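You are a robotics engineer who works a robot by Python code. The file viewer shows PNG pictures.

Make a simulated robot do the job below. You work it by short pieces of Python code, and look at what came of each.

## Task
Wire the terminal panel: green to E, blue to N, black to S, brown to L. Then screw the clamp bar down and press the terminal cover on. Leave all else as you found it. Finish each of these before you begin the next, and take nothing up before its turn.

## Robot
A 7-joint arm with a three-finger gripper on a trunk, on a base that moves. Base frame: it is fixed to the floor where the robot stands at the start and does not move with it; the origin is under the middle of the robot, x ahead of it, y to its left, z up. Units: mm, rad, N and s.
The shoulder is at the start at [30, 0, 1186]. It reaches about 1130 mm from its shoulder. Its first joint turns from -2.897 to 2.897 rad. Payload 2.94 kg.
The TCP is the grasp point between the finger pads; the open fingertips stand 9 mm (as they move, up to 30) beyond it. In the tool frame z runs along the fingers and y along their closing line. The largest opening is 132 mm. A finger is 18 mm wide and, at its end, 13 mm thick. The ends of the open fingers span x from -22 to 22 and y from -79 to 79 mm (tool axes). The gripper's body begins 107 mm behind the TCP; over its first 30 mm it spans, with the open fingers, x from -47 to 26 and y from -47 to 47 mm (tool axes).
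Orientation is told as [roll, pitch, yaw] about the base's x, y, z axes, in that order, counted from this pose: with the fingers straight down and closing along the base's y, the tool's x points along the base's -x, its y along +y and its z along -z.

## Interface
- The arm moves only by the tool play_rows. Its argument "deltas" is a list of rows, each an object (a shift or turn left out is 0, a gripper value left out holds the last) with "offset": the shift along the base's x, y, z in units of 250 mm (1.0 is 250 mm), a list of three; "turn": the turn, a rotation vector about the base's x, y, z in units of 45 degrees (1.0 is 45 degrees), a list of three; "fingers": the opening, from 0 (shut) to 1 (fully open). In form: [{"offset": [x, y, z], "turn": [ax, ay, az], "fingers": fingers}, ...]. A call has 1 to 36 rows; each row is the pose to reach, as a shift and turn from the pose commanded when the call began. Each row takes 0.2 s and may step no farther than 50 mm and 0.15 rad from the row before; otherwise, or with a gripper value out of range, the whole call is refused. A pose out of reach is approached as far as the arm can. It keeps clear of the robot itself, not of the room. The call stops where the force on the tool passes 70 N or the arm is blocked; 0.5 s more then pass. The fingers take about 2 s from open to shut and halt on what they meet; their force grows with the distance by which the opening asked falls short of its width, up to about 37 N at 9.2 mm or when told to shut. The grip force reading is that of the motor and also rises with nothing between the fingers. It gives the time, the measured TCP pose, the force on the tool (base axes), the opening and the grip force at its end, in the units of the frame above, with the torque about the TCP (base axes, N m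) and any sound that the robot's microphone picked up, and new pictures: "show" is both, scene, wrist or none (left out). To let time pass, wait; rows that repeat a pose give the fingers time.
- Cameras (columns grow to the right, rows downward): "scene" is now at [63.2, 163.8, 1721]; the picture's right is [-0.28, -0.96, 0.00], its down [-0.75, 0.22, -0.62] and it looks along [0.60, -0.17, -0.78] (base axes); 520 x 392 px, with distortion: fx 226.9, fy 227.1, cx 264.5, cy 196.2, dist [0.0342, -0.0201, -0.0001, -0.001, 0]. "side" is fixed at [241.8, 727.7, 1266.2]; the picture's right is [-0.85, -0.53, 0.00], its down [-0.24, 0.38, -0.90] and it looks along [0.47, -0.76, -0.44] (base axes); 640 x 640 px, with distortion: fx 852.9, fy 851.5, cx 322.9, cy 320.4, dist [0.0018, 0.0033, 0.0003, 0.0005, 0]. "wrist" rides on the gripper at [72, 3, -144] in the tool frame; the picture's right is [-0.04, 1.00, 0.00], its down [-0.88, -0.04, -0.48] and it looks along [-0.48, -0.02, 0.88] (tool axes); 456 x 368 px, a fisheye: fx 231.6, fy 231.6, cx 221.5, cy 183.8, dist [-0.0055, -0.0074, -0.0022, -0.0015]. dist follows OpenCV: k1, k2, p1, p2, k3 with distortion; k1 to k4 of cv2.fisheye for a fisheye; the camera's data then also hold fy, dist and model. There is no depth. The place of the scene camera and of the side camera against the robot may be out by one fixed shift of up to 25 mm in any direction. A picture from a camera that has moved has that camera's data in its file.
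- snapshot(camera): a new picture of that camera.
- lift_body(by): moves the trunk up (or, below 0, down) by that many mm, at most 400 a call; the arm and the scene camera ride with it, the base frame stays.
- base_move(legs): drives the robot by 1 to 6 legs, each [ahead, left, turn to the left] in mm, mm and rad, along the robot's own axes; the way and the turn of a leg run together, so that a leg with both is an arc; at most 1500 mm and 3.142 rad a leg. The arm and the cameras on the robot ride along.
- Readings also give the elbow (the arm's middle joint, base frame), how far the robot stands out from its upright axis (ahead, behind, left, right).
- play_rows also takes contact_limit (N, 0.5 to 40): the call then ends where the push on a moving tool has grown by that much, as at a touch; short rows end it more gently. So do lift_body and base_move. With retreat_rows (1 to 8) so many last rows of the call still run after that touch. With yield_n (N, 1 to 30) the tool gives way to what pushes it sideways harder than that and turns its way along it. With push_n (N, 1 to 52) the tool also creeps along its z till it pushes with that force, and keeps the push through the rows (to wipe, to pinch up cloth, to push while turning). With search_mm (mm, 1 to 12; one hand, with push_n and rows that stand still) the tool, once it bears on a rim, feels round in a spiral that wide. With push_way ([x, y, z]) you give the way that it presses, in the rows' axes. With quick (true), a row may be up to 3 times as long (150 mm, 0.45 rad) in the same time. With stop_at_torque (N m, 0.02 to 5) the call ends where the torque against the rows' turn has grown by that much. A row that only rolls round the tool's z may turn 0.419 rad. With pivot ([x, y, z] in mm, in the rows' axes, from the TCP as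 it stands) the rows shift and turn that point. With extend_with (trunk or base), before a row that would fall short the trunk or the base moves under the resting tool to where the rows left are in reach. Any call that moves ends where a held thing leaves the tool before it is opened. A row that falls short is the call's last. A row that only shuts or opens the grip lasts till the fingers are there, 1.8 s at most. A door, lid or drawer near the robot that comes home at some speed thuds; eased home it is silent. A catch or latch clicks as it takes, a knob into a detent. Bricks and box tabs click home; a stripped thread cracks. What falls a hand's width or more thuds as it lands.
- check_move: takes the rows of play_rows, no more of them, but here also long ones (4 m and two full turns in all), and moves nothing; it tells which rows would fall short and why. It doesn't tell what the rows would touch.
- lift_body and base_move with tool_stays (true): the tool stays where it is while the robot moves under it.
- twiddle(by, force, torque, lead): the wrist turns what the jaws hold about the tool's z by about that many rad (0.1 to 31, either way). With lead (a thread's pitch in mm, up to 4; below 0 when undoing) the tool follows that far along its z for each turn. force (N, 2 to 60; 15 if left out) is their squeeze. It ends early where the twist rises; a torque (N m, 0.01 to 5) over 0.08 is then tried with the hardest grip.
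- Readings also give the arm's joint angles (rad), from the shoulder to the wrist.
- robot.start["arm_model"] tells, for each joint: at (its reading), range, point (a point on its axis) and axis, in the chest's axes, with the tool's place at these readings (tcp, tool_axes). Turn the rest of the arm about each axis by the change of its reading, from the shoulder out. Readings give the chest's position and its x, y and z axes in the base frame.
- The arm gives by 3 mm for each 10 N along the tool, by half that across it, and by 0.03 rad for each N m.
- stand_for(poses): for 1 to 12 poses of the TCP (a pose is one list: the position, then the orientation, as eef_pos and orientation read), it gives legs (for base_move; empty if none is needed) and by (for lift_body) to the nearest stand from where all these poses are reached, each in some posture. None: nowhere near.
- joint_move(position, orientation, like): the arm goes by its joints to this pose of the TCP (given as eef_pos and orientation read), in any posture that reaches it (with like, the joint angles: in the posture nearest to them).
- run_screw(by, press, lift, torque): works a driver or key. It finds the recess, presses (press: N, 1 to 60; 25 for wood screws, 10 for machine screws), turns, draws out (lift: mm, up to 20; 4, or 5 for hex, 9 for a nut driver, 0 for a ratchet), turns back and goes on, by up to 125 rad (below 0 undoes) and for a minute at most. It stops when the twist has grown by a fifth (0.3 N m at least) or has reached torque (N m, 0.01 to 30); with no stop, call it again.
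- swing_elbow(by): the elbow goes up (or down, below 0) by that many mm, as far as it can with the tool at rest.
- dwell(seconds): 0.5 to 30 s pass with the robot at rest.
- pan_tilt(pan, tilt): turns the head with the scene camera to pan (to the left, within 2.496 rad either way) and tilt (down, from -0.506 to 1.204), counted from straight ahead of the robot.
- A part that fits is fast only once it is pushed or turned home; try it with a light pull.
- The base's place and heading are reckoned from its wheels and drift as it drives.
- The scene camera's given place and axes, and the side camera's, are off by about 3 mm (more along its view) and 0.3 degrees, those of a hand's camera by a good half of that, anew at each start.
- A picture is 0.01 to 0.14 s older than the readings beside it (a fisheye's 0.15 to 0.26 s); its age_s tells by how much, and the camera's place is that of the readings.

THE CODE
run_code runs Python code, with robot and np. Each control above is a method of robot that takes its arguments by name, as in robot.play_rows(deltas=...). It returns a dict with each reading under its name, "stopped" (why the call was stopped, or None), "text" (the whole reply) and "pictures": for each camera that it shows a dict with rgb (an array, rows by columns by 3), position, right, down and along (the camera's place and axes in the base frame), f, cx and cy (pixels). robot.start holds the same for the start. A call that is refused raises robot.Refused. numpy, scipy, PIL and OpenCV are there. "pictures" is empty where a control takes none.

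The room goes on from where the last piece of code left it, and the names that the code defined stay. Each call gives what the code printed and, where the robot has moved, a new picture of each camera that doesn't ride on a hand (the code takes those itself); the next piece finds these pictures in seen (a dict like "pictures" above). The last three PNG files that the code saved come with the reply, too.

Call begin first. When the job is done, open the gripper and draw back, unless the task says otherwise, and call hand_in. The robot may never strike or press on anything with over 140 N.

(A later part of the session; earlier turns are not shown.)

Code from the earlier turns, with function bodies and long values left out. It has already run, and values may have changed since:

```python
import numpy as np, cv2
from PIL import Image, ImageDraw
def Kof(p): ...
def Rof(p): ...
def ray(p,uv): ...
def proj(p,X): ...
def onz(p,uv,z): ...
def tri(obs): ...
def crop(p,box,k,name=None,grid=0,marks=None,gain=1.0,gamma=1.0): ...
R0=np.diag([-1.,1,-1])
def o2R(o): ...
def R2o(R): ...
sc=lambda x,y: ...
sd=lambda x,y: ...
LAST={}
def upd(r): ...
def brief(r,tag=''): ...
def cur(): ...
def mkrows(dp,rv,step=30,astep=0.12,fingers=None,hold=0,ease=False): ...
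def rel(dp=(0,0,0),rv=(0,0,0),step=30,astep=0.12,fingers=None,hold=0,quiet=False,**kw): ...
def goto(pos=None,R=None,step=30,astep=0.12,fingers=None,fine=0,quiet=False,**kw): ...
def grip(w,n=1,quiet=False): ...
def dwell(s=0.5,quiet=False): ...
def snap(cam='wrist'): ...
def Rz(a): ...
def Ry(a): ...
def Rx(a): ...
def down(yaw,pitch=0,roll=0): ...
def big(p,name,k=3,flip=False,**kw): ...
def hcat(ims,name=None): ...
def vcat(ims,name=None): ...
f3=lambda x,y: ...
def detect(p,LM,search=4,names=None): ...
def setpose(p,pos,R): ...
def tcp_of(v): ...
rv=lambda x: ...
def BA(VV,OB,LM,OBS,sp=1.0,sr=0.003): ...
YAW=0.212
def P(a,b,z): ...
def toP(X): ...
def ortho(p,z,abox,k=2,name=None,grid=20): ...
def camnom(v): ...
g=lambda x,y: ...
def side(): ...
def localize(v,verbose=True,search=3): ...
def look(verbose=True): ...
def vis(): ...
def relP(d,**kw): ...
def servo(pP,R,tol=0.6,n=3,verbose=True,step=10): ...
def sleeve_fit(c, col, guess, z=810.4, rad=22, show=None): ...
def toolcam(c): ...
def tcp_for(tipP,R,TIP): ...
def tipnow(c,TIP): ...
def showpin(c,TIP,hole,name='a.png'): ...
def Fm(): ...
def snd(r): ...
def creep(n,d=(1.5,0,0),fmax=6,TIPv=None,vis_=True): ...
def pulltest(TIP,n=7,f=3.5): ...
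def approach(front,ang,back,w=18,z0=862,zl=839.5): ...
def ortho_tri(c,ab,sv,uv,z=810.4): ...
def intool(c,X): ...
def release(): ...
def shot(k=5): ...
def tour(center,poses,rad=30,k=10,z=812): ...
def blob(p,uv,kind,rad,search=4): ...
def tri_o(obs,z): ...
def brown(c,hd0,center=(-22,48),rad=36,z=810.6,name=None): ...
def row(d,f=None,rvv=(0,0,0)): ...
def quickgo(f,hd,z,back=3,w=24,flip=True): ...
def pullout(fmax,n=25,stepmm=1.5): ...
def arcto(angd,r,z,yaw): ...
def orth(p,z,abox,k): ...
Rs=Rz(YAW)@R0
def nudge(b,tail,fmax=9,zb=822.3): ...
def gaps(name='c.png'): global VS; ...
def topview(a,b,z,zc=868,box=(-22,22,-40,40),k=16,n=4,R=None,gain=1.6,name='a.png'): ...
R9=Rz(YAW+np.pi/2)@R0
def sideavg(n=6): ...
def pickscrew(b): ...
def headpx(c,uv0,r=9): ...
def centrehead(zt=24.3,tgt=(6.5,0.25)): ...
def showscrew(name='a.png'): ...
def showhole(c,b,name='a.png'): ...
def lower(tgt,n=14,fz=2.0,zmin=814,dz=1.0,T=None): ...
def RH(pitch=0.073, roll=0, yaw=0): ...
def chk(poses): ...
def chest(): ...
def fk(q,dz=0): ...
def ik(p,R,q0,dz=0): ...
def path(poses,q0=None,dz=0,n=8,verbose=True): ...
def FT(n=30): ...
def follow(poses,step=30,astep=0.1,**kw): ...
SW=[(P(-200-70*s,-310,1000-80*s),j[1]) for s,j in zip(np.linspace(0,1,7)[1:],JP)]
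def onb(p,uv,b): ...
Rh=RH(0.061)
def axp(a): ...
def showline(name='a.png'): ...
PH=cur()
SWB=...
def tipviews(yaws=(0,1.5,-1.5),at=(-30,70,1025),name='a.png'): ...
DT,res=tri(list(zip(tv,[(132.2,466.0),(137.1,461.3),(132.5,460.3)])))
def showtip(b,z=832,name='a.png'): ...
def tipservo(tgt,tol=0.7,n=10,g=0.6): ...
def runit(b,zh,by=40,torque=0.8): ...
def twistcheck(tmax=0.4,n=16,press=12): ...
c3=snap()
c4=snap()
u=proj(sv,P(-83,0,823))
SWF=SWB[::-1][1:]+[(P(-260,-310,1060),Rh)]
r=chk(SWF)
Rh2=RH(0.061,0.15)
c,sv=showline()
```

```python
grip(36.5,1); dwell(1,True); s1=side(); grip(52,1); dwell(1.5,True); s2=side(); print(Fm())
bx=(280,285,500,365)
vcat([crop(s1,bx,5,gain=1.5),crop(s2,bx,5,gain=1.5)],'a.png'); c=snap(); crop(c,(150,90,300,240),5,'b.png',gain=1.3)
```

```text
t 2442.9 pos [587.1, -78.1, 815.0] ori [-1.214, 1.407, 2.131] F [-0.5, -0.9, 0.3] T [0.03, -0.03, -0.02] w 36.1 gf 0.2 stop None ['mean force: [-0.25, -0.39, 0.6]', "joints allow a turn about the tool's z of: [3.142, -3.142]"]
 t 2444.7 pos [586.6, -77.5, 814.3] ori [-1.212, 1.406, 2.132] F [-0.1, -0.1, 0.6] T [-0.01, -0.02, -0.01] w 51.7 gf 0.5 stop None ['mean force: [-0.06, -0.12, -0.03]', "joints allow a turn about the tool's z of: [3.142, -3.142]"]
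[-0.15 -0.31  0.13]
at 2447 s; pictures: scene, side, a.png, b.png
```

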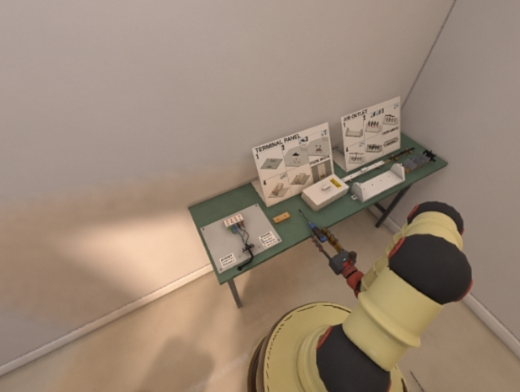

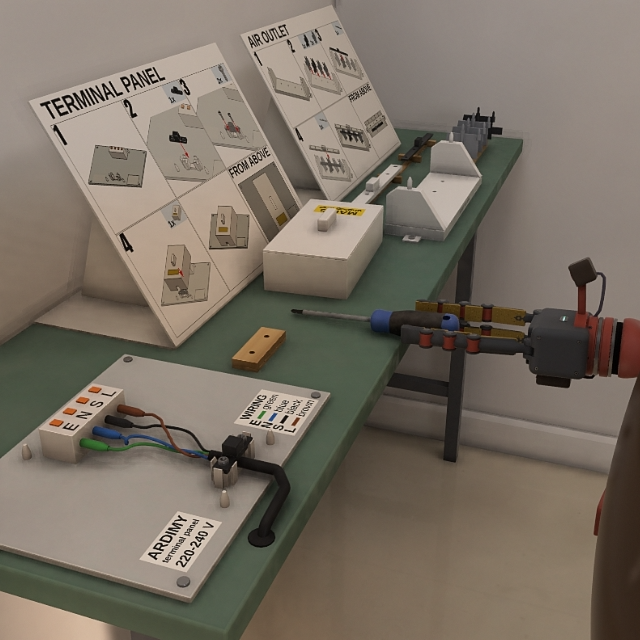

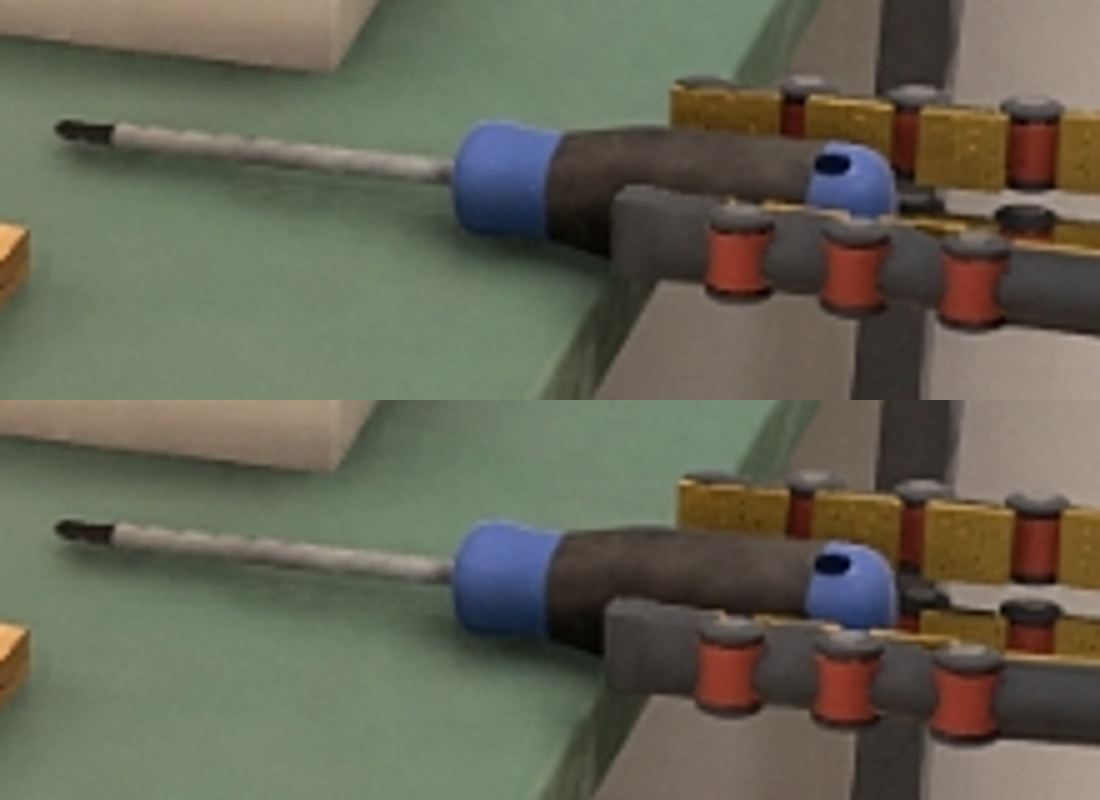

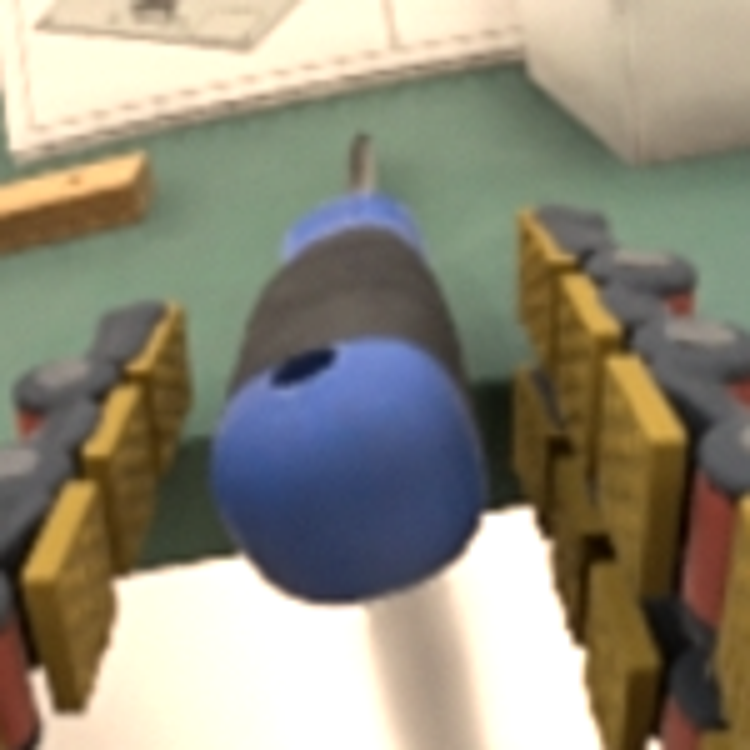

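```python
p,R=cur(); rel(-R[:,2]*80,step=8,quiet=True); print(Fm())
goto(P(-270,-310,920),SW[-1][1],quiet=True,step=20)
follow(SW[::-1][1:]+[(P(-200,-310,1000),Rz(YAW-0.7)@R0)])
goto(P(-175,-310,880),Rs,quiet=True,fine=1); dwell(.6,True); c=look()
ortho(c,816,(-230,10,-350,-270),5,'a.png',grid=10); print(toP(cur()[0]))
```

```text
[-0.13 -0.07 -0.08]
[-200.2  -310.98  999.8 ] [0.494, 0.021, 0.672, 1.775, 0.002, 0.679, -0.014] None
loc n 8 tcp(panel) [-175.34 -310.34  880.05] ori [ 0.2 -4.  -1.5] corr [-0.81  0.3   0.58  0.72  0.15 -0.47] vs read [-0.35 -0.48 -0.05]
[-175.   -309.86  880.1 ]
at 2464 s; pictures: scene, side, a.png
```

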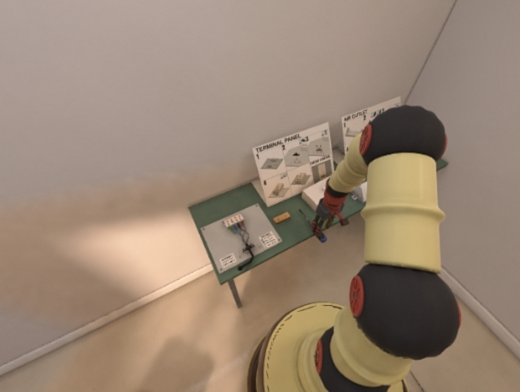

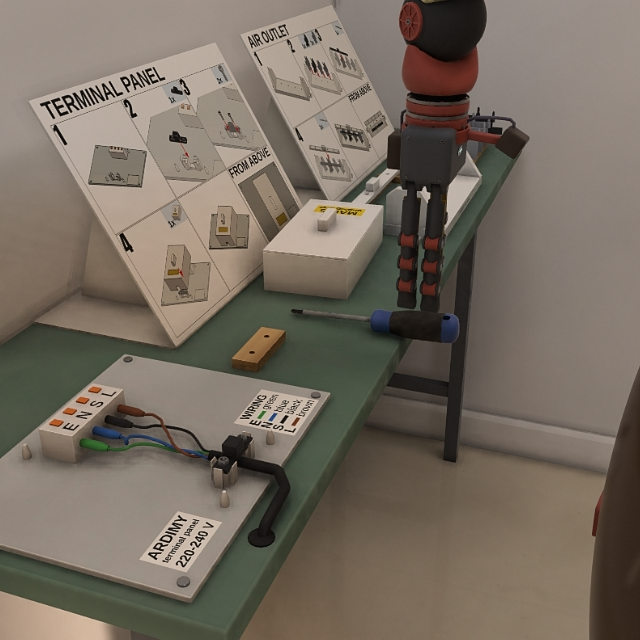

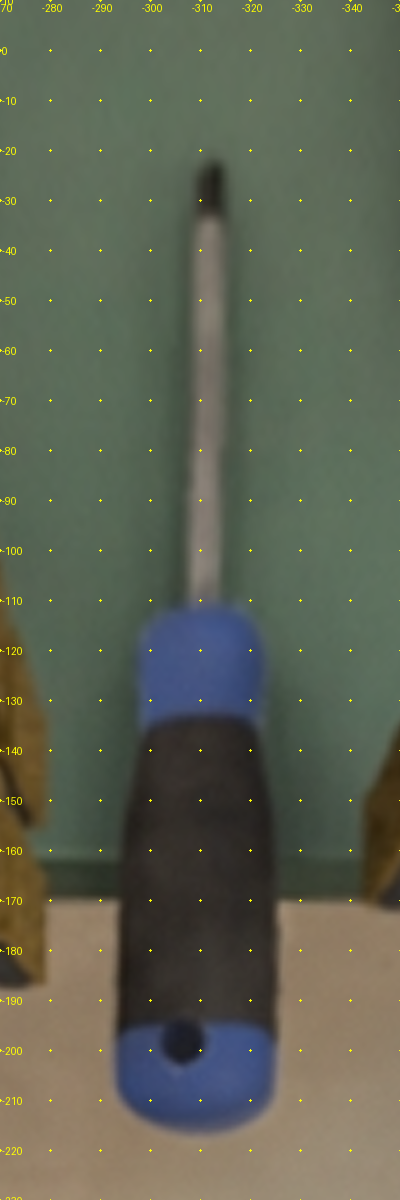

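```python
goto(P(-175.3,-309.3,835),Rz(YAW-0.035)@R0,quiet=True,step=6,fine=2); print(Fm(),toP(cur()[0]))
grip(38,1); grip(0,2); print(Fm())
rel((0,0,60),step=5,quiet=True); print(Fm())
goto(P(-172,-310,900),R9,quiet=True)
goto(P(-125,-410,895),R9,quiet=True)
goto(P(-117,-417.7,846),Rz(YAW+np.pi/2-0.025)@R0,quiet=True,step=8,fine=1); dwell(.6,True)
c=snap(); ortho(c,828,(-175,-50,-490,-235),5,'a.png',grid=10); print(Fm(),toP(cur()[0]))
```

```text
[-0.02  0.21  0.08] [-174.95 -312.02  835.3 ]
 t 2469.4 pos [600.1, -78.3, 835.2] ori [-0.002, 0.002, 0.172] F [-0.3, -0.2, 0.0] T [0.0, -0.01, -0.01] w 37.9 gf 0.1 stop None ['mean force: [0.04, 0.27, -0.2]', "joints allow a turn about the tool's z of: [3.491, -2.269]"]
 t 2470.8 pos [600.0, -77.0, 836.5] ori [0.0, 0.002, 0.172] F [-0.2, 0.3, 0.2] T [0.02, 0.01, 0.0] w 33.9 gf 36.8 stop None ['mean force: [0.04, 0.02, 0.1]', "joints allow a turn about the tool's z of: [3.491, -2.269]"]
[ 0.42  0.44 -0.26]
[-0.28  0.08 -0.87]
[ 0.23  0.18 -1.1 ] [-115.51 -417.49  845.2 ]
at 2483 s; pictures: scene, side, a.png
```

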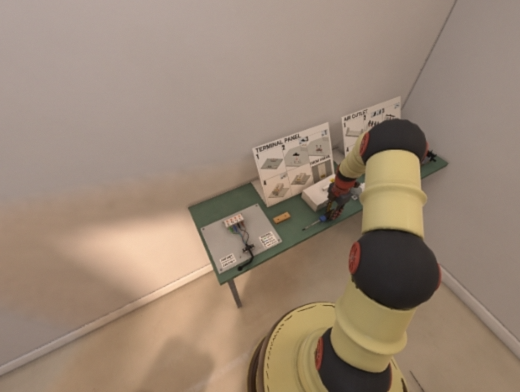

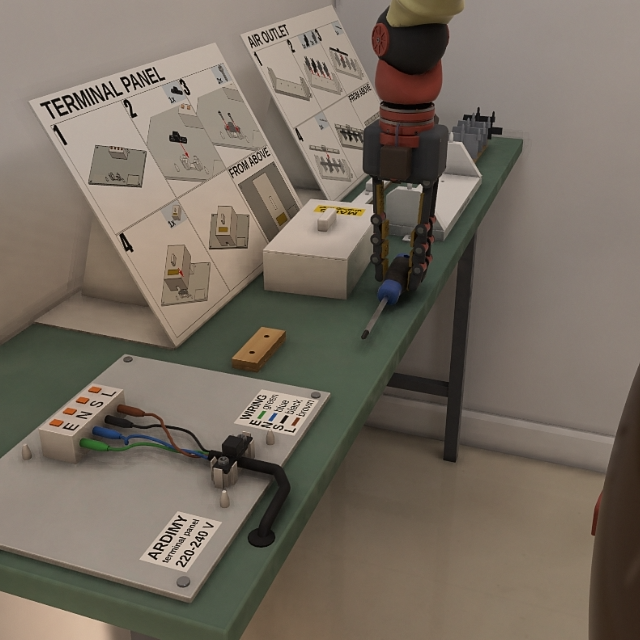

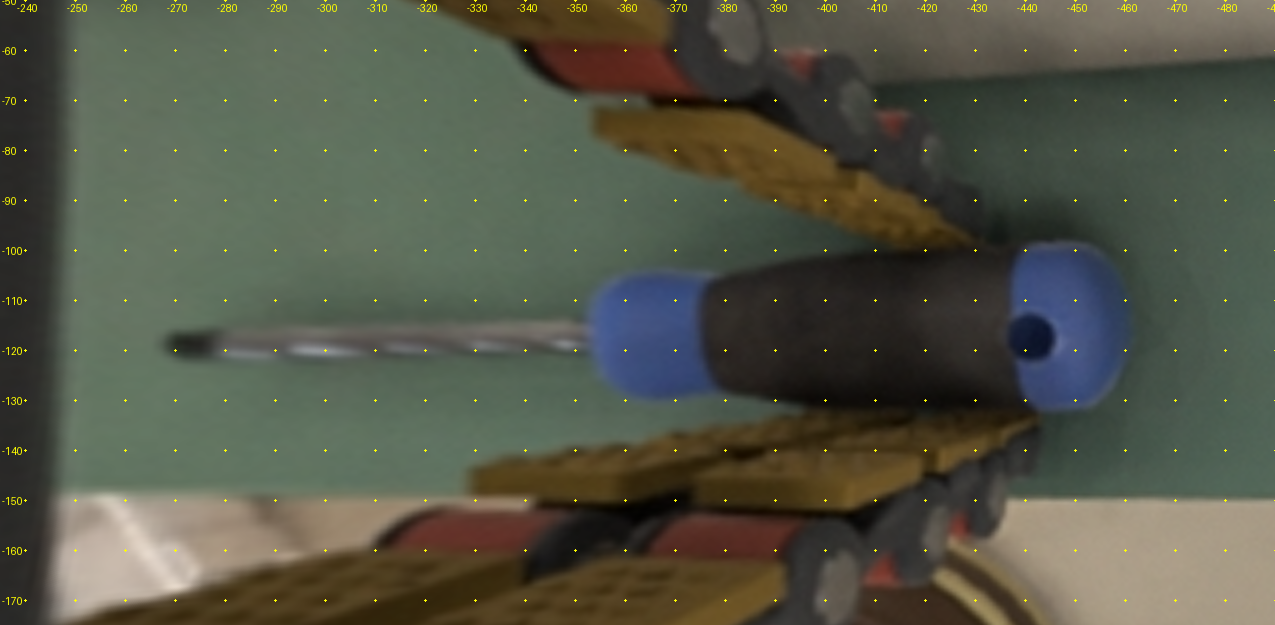

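```python
rel(Rz(YAW)@np.array([-1.5,-1,-6.]),(0,0,-0.025),step=2,quiet=True)
for i in range(10):
    rel((0,0,-0.9),quiet=True); F=Fm(); print(toP(cur()[0]),F)
    if F[2]>0.0: break
grip(37.5,1); dwell(.5,True); grip(52,1); dwell(1,True)
rel((0,0,60),step=6,quiet=True); print(Fm())
goto(P(-110,-420,960),R9,quiet=True)
goto(P(-40,-415,965),R9,quiet=True,fine=1); dwell(.6,True); k1=snap(); print(toP(k1['position']))
ortho(k1,855,(-170,90,-620,-240),4,'a.png',grid=20); big(k1,'b.png',2)
```

```text
[-118.58 -419.38  838.3 ] [ 0.16 -0.28 -0.98]
[-119.58 -417.84  837.1 ] [-0.02 -0.41 -0.83]
[-117.63 -419.28  836.6 ] [ 0.01  0.25 -0.84]
[-119.08 -418.87  835.7 ] [-0.3  -0.2  -0.08]
[-118.56 -418.36  836.8 ] [-0.05 -0.06 -0.1 ]
[-118.62 -418.15  836.8 ] [ 0.91 -1.38  1.93]
 t 2490.6 pos [677.2, -169.3, 834.1] ori [-0.002, -0.001, 1.729] F [0.3, 0.4, 0.4] T [0.01, 0.01, -0.03] w 37.6 gf 0.0 stop None ['mean force: [0.43, -0.73, 1.15]', "joints allow a turn about the tool's z of: [5.236, -0.698]"]
 t 2492.1 pos [677.7, -169.1, 834.4] ori [-0.002, -0.001, 1.729] F [-0.8, 0.7, 0.5] T [0.03, 0.0, 0.0] w 51.4 gf 0.1 stop None ['mean force: [-0.17, -0.16, 0.19]', "joints allow a turn about the tool's z of: [5.236, -0.698]"]
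[-0.06 -0.17 -0.02]
[ -45.24 -486.42 1108.7 ]
at 2500 s; pictures: scene, side, a.png, b.png
```

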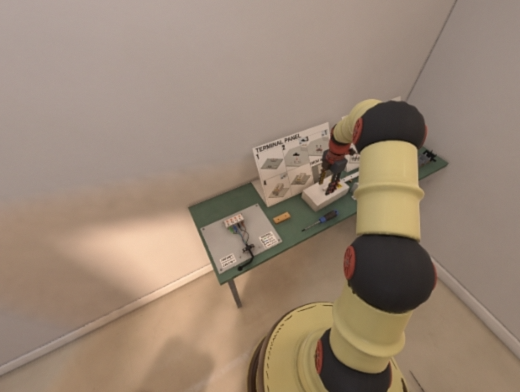

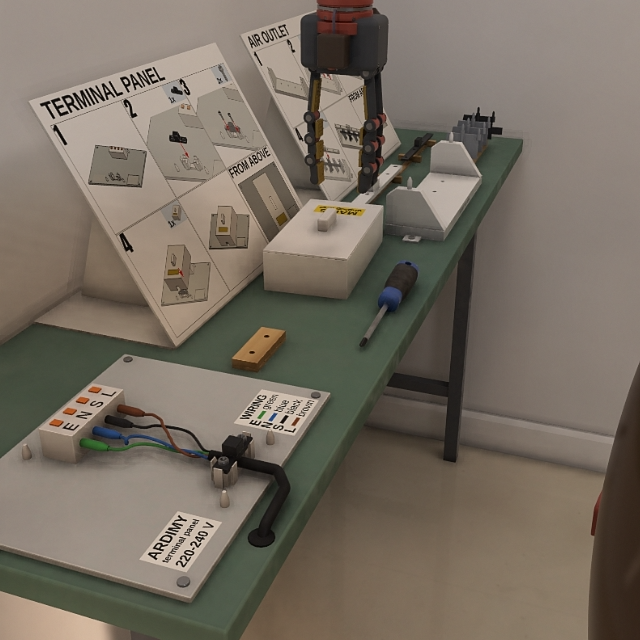

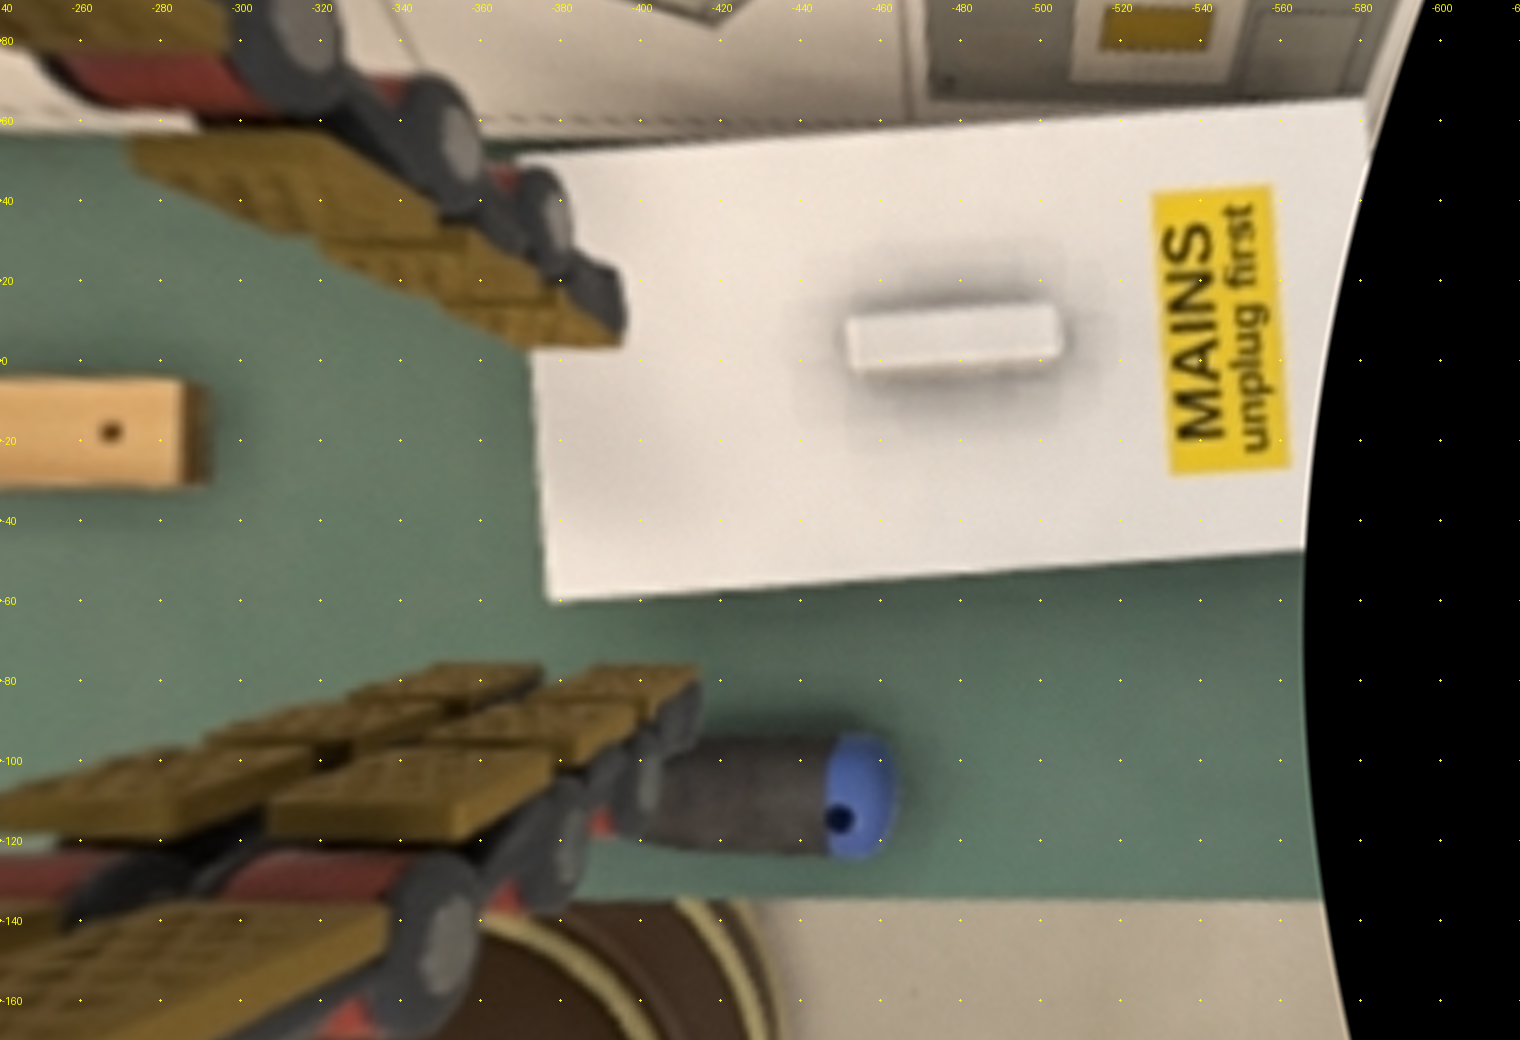

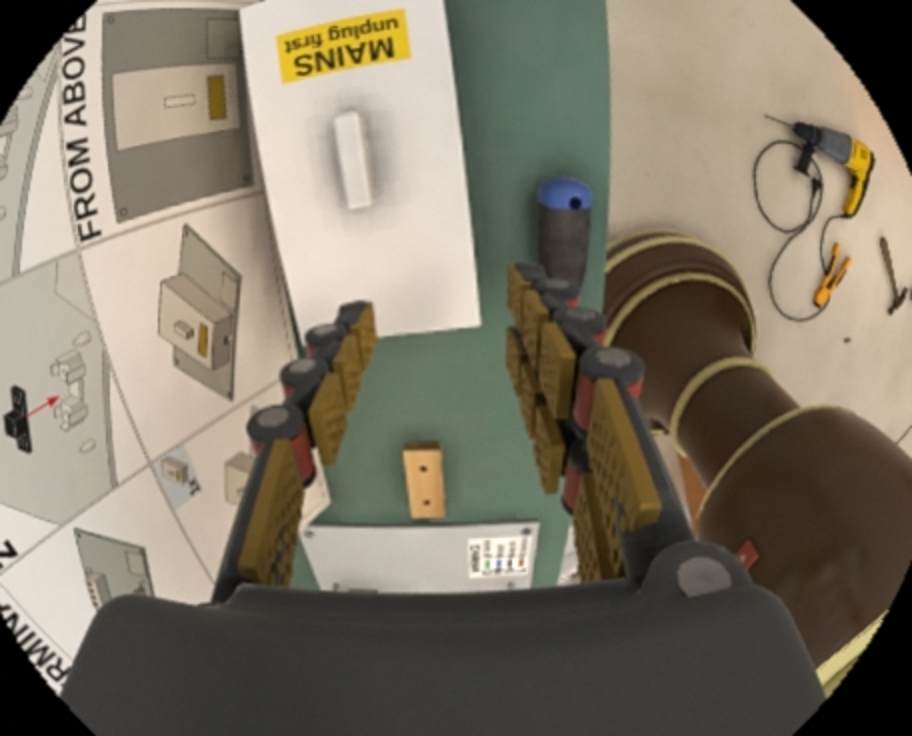

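```python
goto(P(-60,-300,965),R9,quiet=True)
goto(P(-20,-60,920),Rs,quiet=True); grip(100,1,True)
ims=[]
for (a,b) in [(-98,-46),(-98,46),(92,46),(92,-46)]:
    if a>0: goto(P(a+70,b,905),Rs,quiet=True)
    vs=topview(a,b,820,zc=885,box=(-15,15,-15,15),k=14,n=3,gain=0.9,name='t.png'); ims.append(Image.open('t.png').copy()); print([len(v['obs']) for v in vs])
hcat(ims,'a.png')
goto(P(40,0,960),Rs,quiet=True); dwell(.6,True); c=look(); ortho(c,822,(-125,125,-90,90),5,'b.png',grid=20)
sv=sideavg()
hcat([crop(sv,(u[0]-12,u[1]-14,u[0]+12,u[1]+14),18,gain=1.3,grid=5) for u in proj(sv,[P(-97,-46,814),P(-97,46,814),P(92,46,814)])],'c.png')
```

```text
[10, 10, 10]
[10, 10, 10]
[5, 5, 5]
[5, 6, 6]
loc n 8 tcp(panel) [ 40.63  -0.97 960.94] ori [0.4 3.3 3.7] corr [-0.81 -0.19  0.18  0.05  0.4  -0.34] vs read [-0.29  1.03  0.74]
at 2528 s; pictures: scene, side, a.png, b.png, c.png
```

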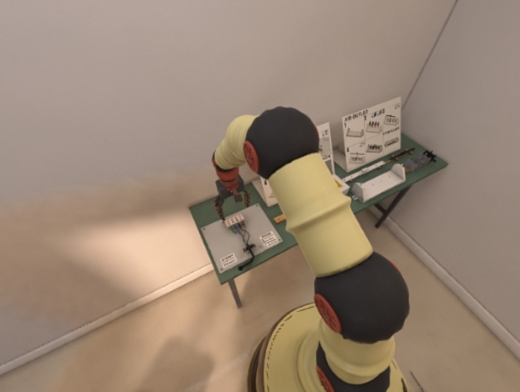

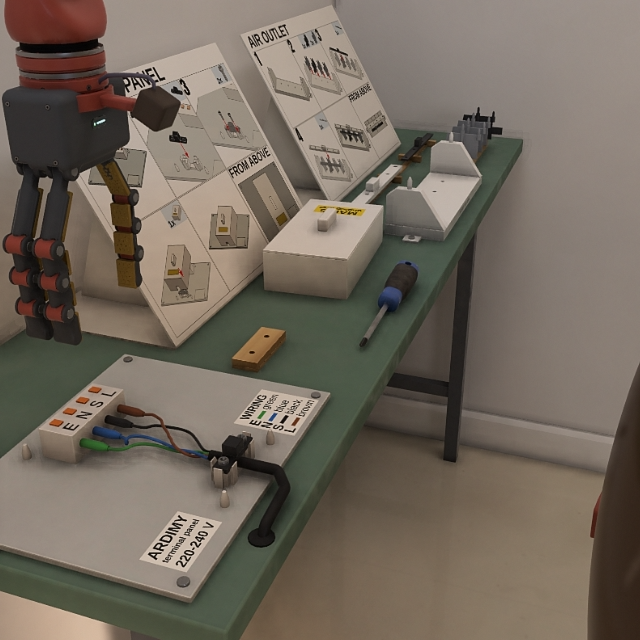

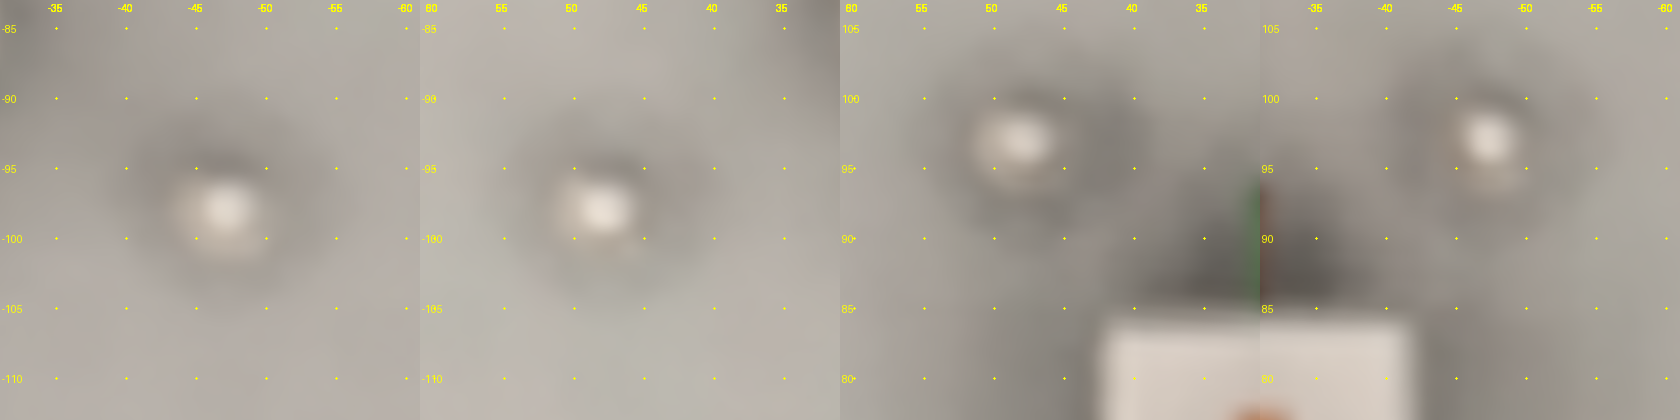

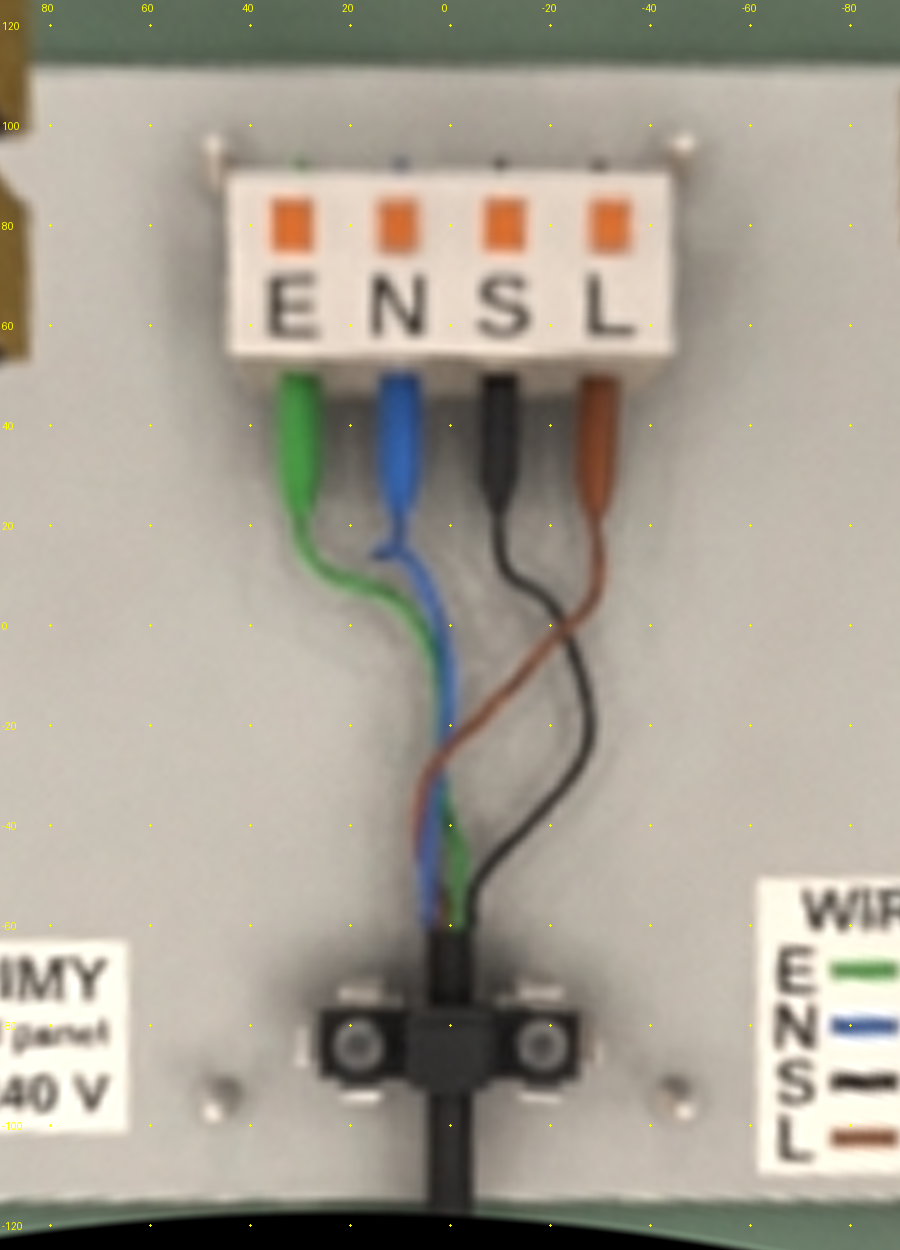

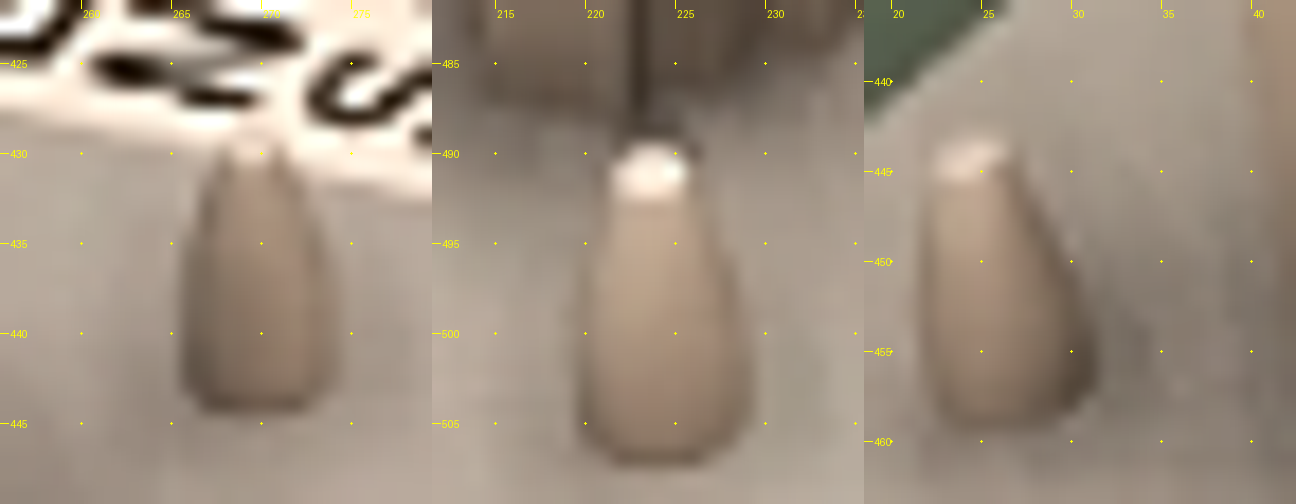

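```python
grip(36,1,True)
Rc=Rz(YAW+np.pi/2+0.066)@R0
goto(P(-40,-200,965),Rc,quiet=True); goto(P(3,-478,965),Rc,quiet=True)
goto(P(3,-478,925),Rc,quiet=True,step=10,fine=2); dwell(.6,True); k2=snap(); print(toP(cur()[0]),toP(k2['position']))
ortho(k2,855,(-75,85,-610,-350),6,'a.png',grid=10)
ortho(k2,871,(-20,30,-520,-440),12,'b.png',grid=5)
sv=sideavg(3); crop(sv,(255,170,400,305),7,'c.png',gain=1.2,grid=10)
```

```text
[   1.62 -478.29  926.2 ] [   3.   -551.73 1069.8 ]
at 2540 s; pictures: scene, side, a.png, b.png, c.png
```

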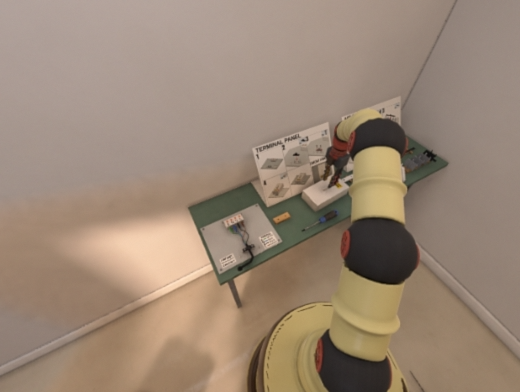

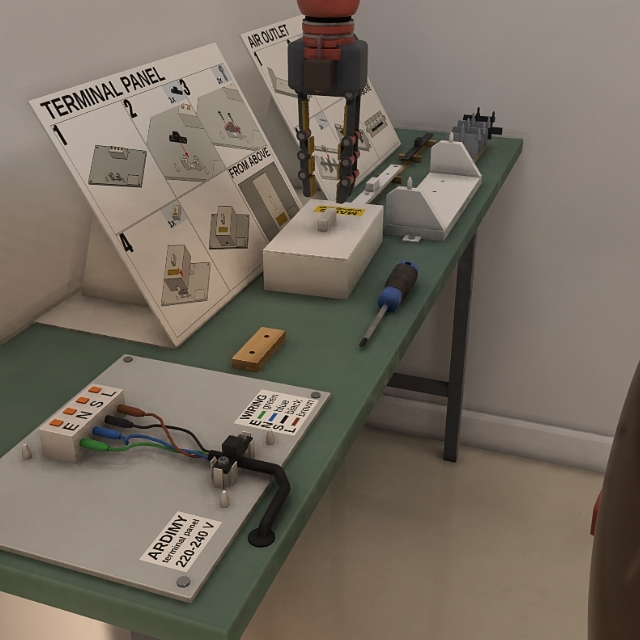

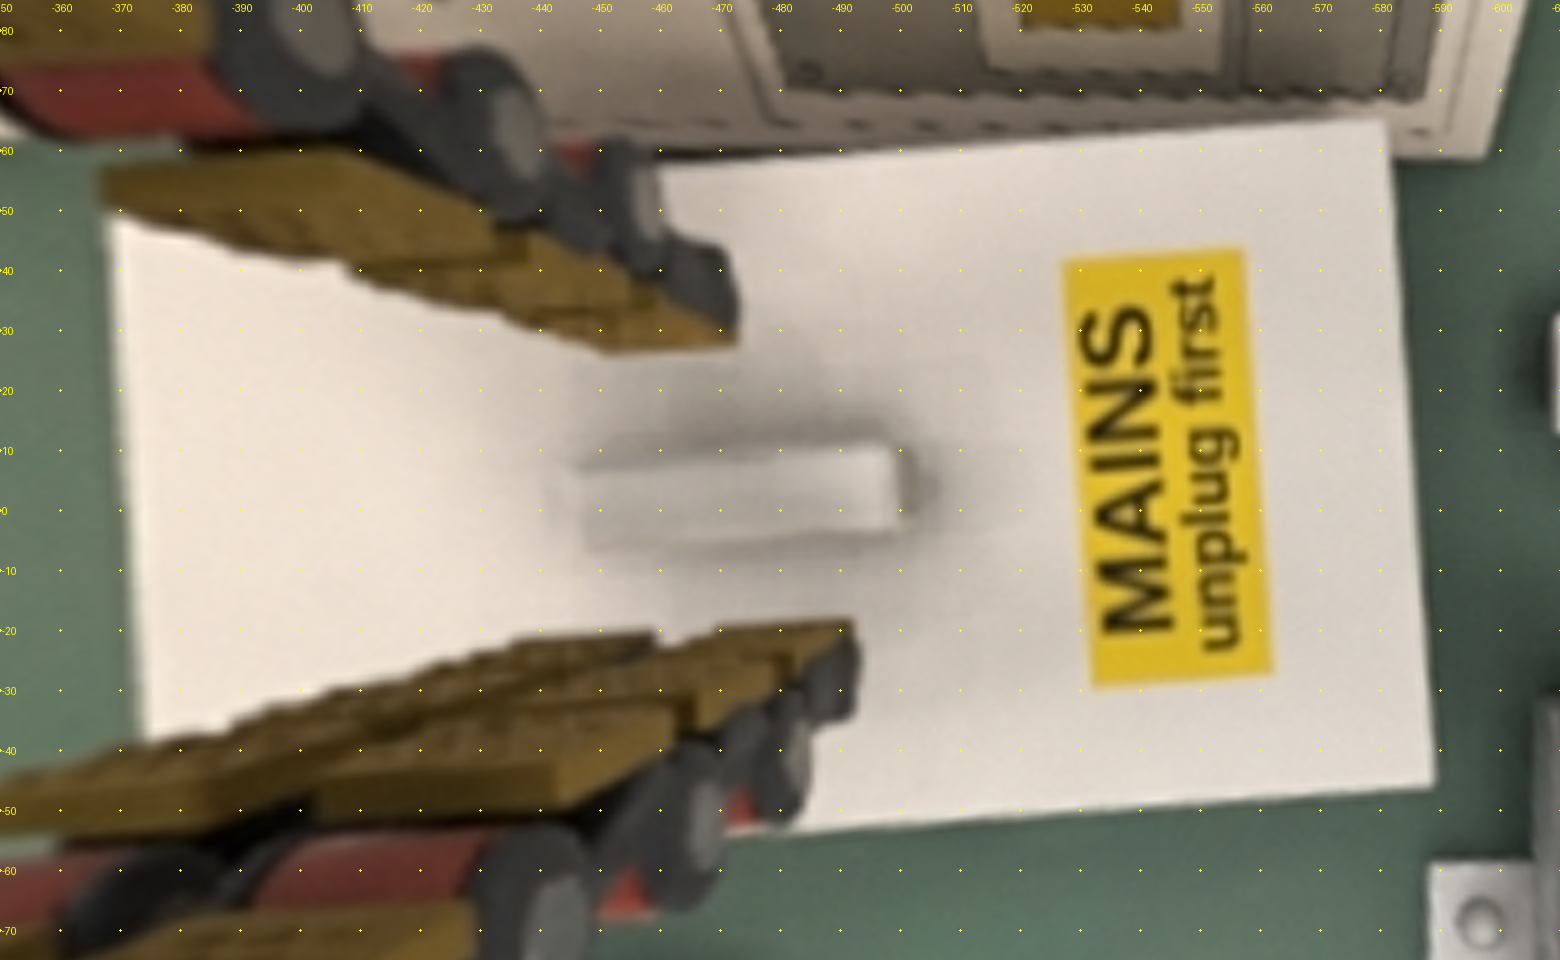

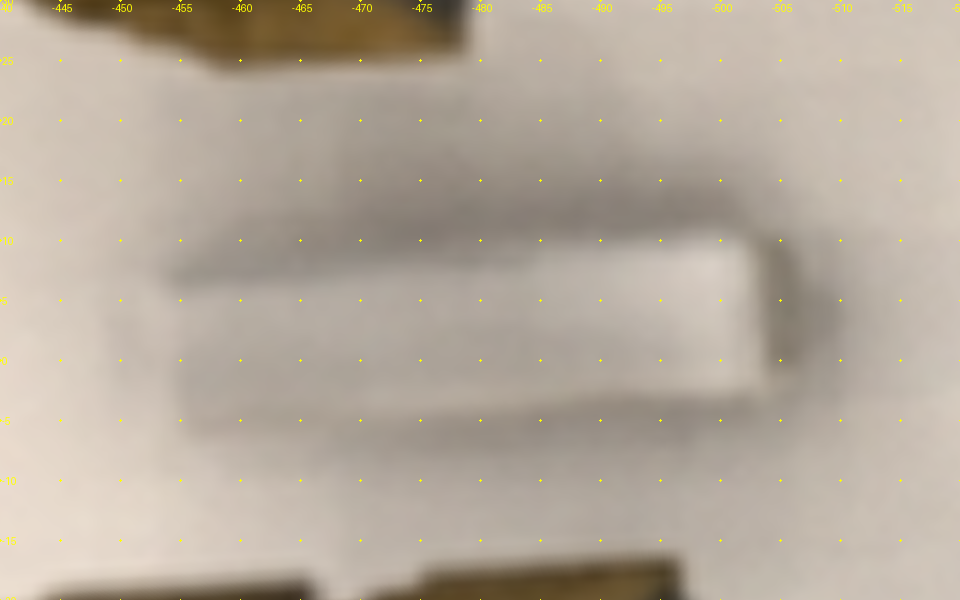

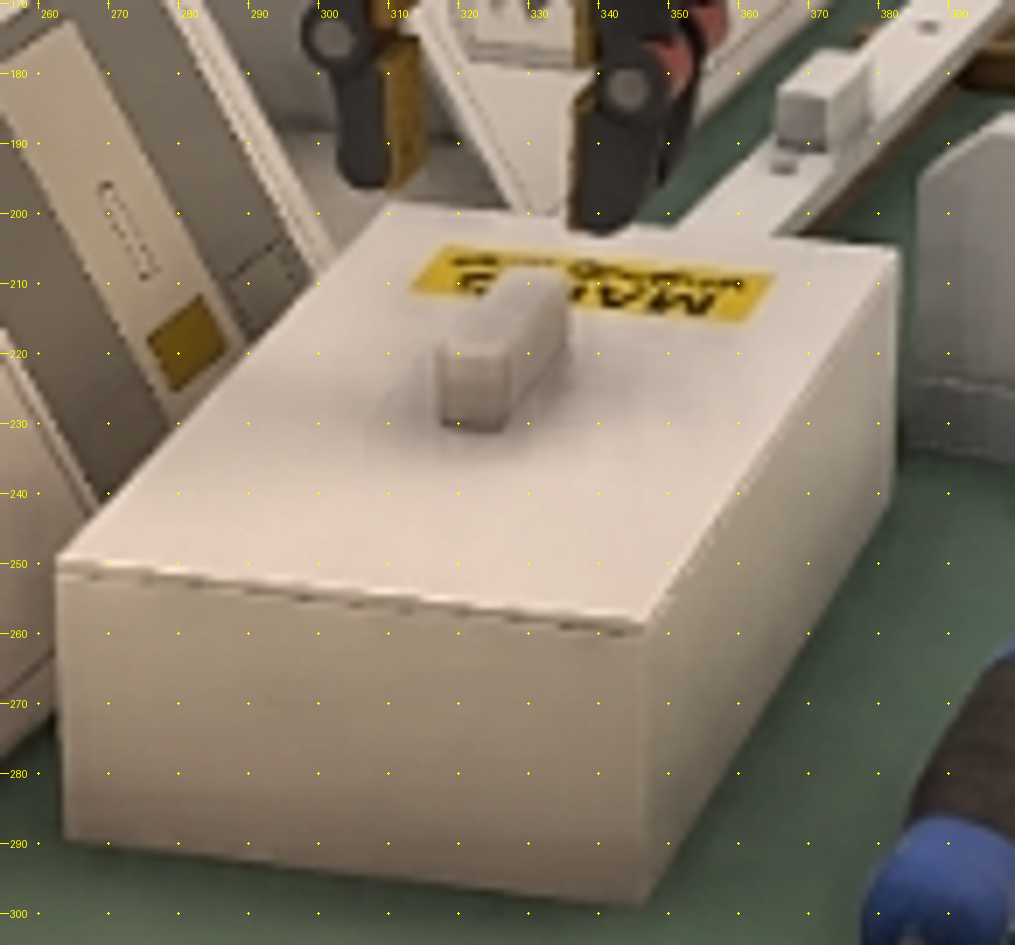

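```python
Rc=Rz(YAW+np.pi/2+0.072)@R0
goto(P(2.1,-478.3,897),Rc,quiet=True,step=6,fine=1); print(Fm())
r=goto(P(2.1,-478.3,887.5),Rc,step=2,contact_limit=3); goto(P(2.1,-478.3,887.5),Rc,step=2,fine=2,quiet=True); print(Fm(),toP(cur()[0]))
k3=snap(); grip(19,1); grip(0,2); print(Fm()); PCV=cur(); k4=snap()
rel((0,0,6),step=1.5,quiet=True); print(Fm(),LAST['torque'])
rel((0,0,64),step=6,quiet=True); dwell(.5,True); print(Fm(),LAST['torque'],LAST['grip_width']); k5=snap()
hcat([crop(x,(110,0,340,290),2.5) for x in (k3,k4,k5)],'a.png')
```

```text
[ 0.12 -0.29 -0.1 ]
 t 2543.9 pos [806.9, -203.0, 887.1] ori [-0.001, -0.002, 1.852] F [-0.3, 0.5, 0.3] T [-0.01, 0.0, 0.01] w 35.6 gf 0.1 stop None ["joints allow a turn about the tool's z of: [5.236, -0.524]"]
[0.14 0.03 0.28] [   1.5  -478.37  889.4 ]
 t 2546.8 pos [807.9, -202.7, 889.3] ori [0.003, -0.008, 1.853] F [0.3, -0.5, 0.4] T [0.0, -0.01, -0.02] w 18.3 gf 0.0 stop None ['mean force: [0.03, -0.01, 0.31]', "joints allow a turn about the tool's z of: [5.236, -0.524]"]
 t 2548.2 pos [807.1, -203.0, 889.1] ori [0.005, -0.009, 1.853] F [-0.2, 0.8, 0.1] T [-0.02, -0.01, -0.02] w 14.0 gf 36.4 stop None ['mean force: [-0.12, -0.04, 0.07]', "joints allow a turn about the tool's z of: [5.236, -0.524]"]
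[-0.23  0.46  0.2 ]
[ 0.23 -0.25 -0.94] [0.01, -0.04, 0.02]
[ 0.05  0.11 -1.5 ] [-0.04, 0.01, 0.0] 14.0
at 2554 s; pictures: scene, side, a.png
```

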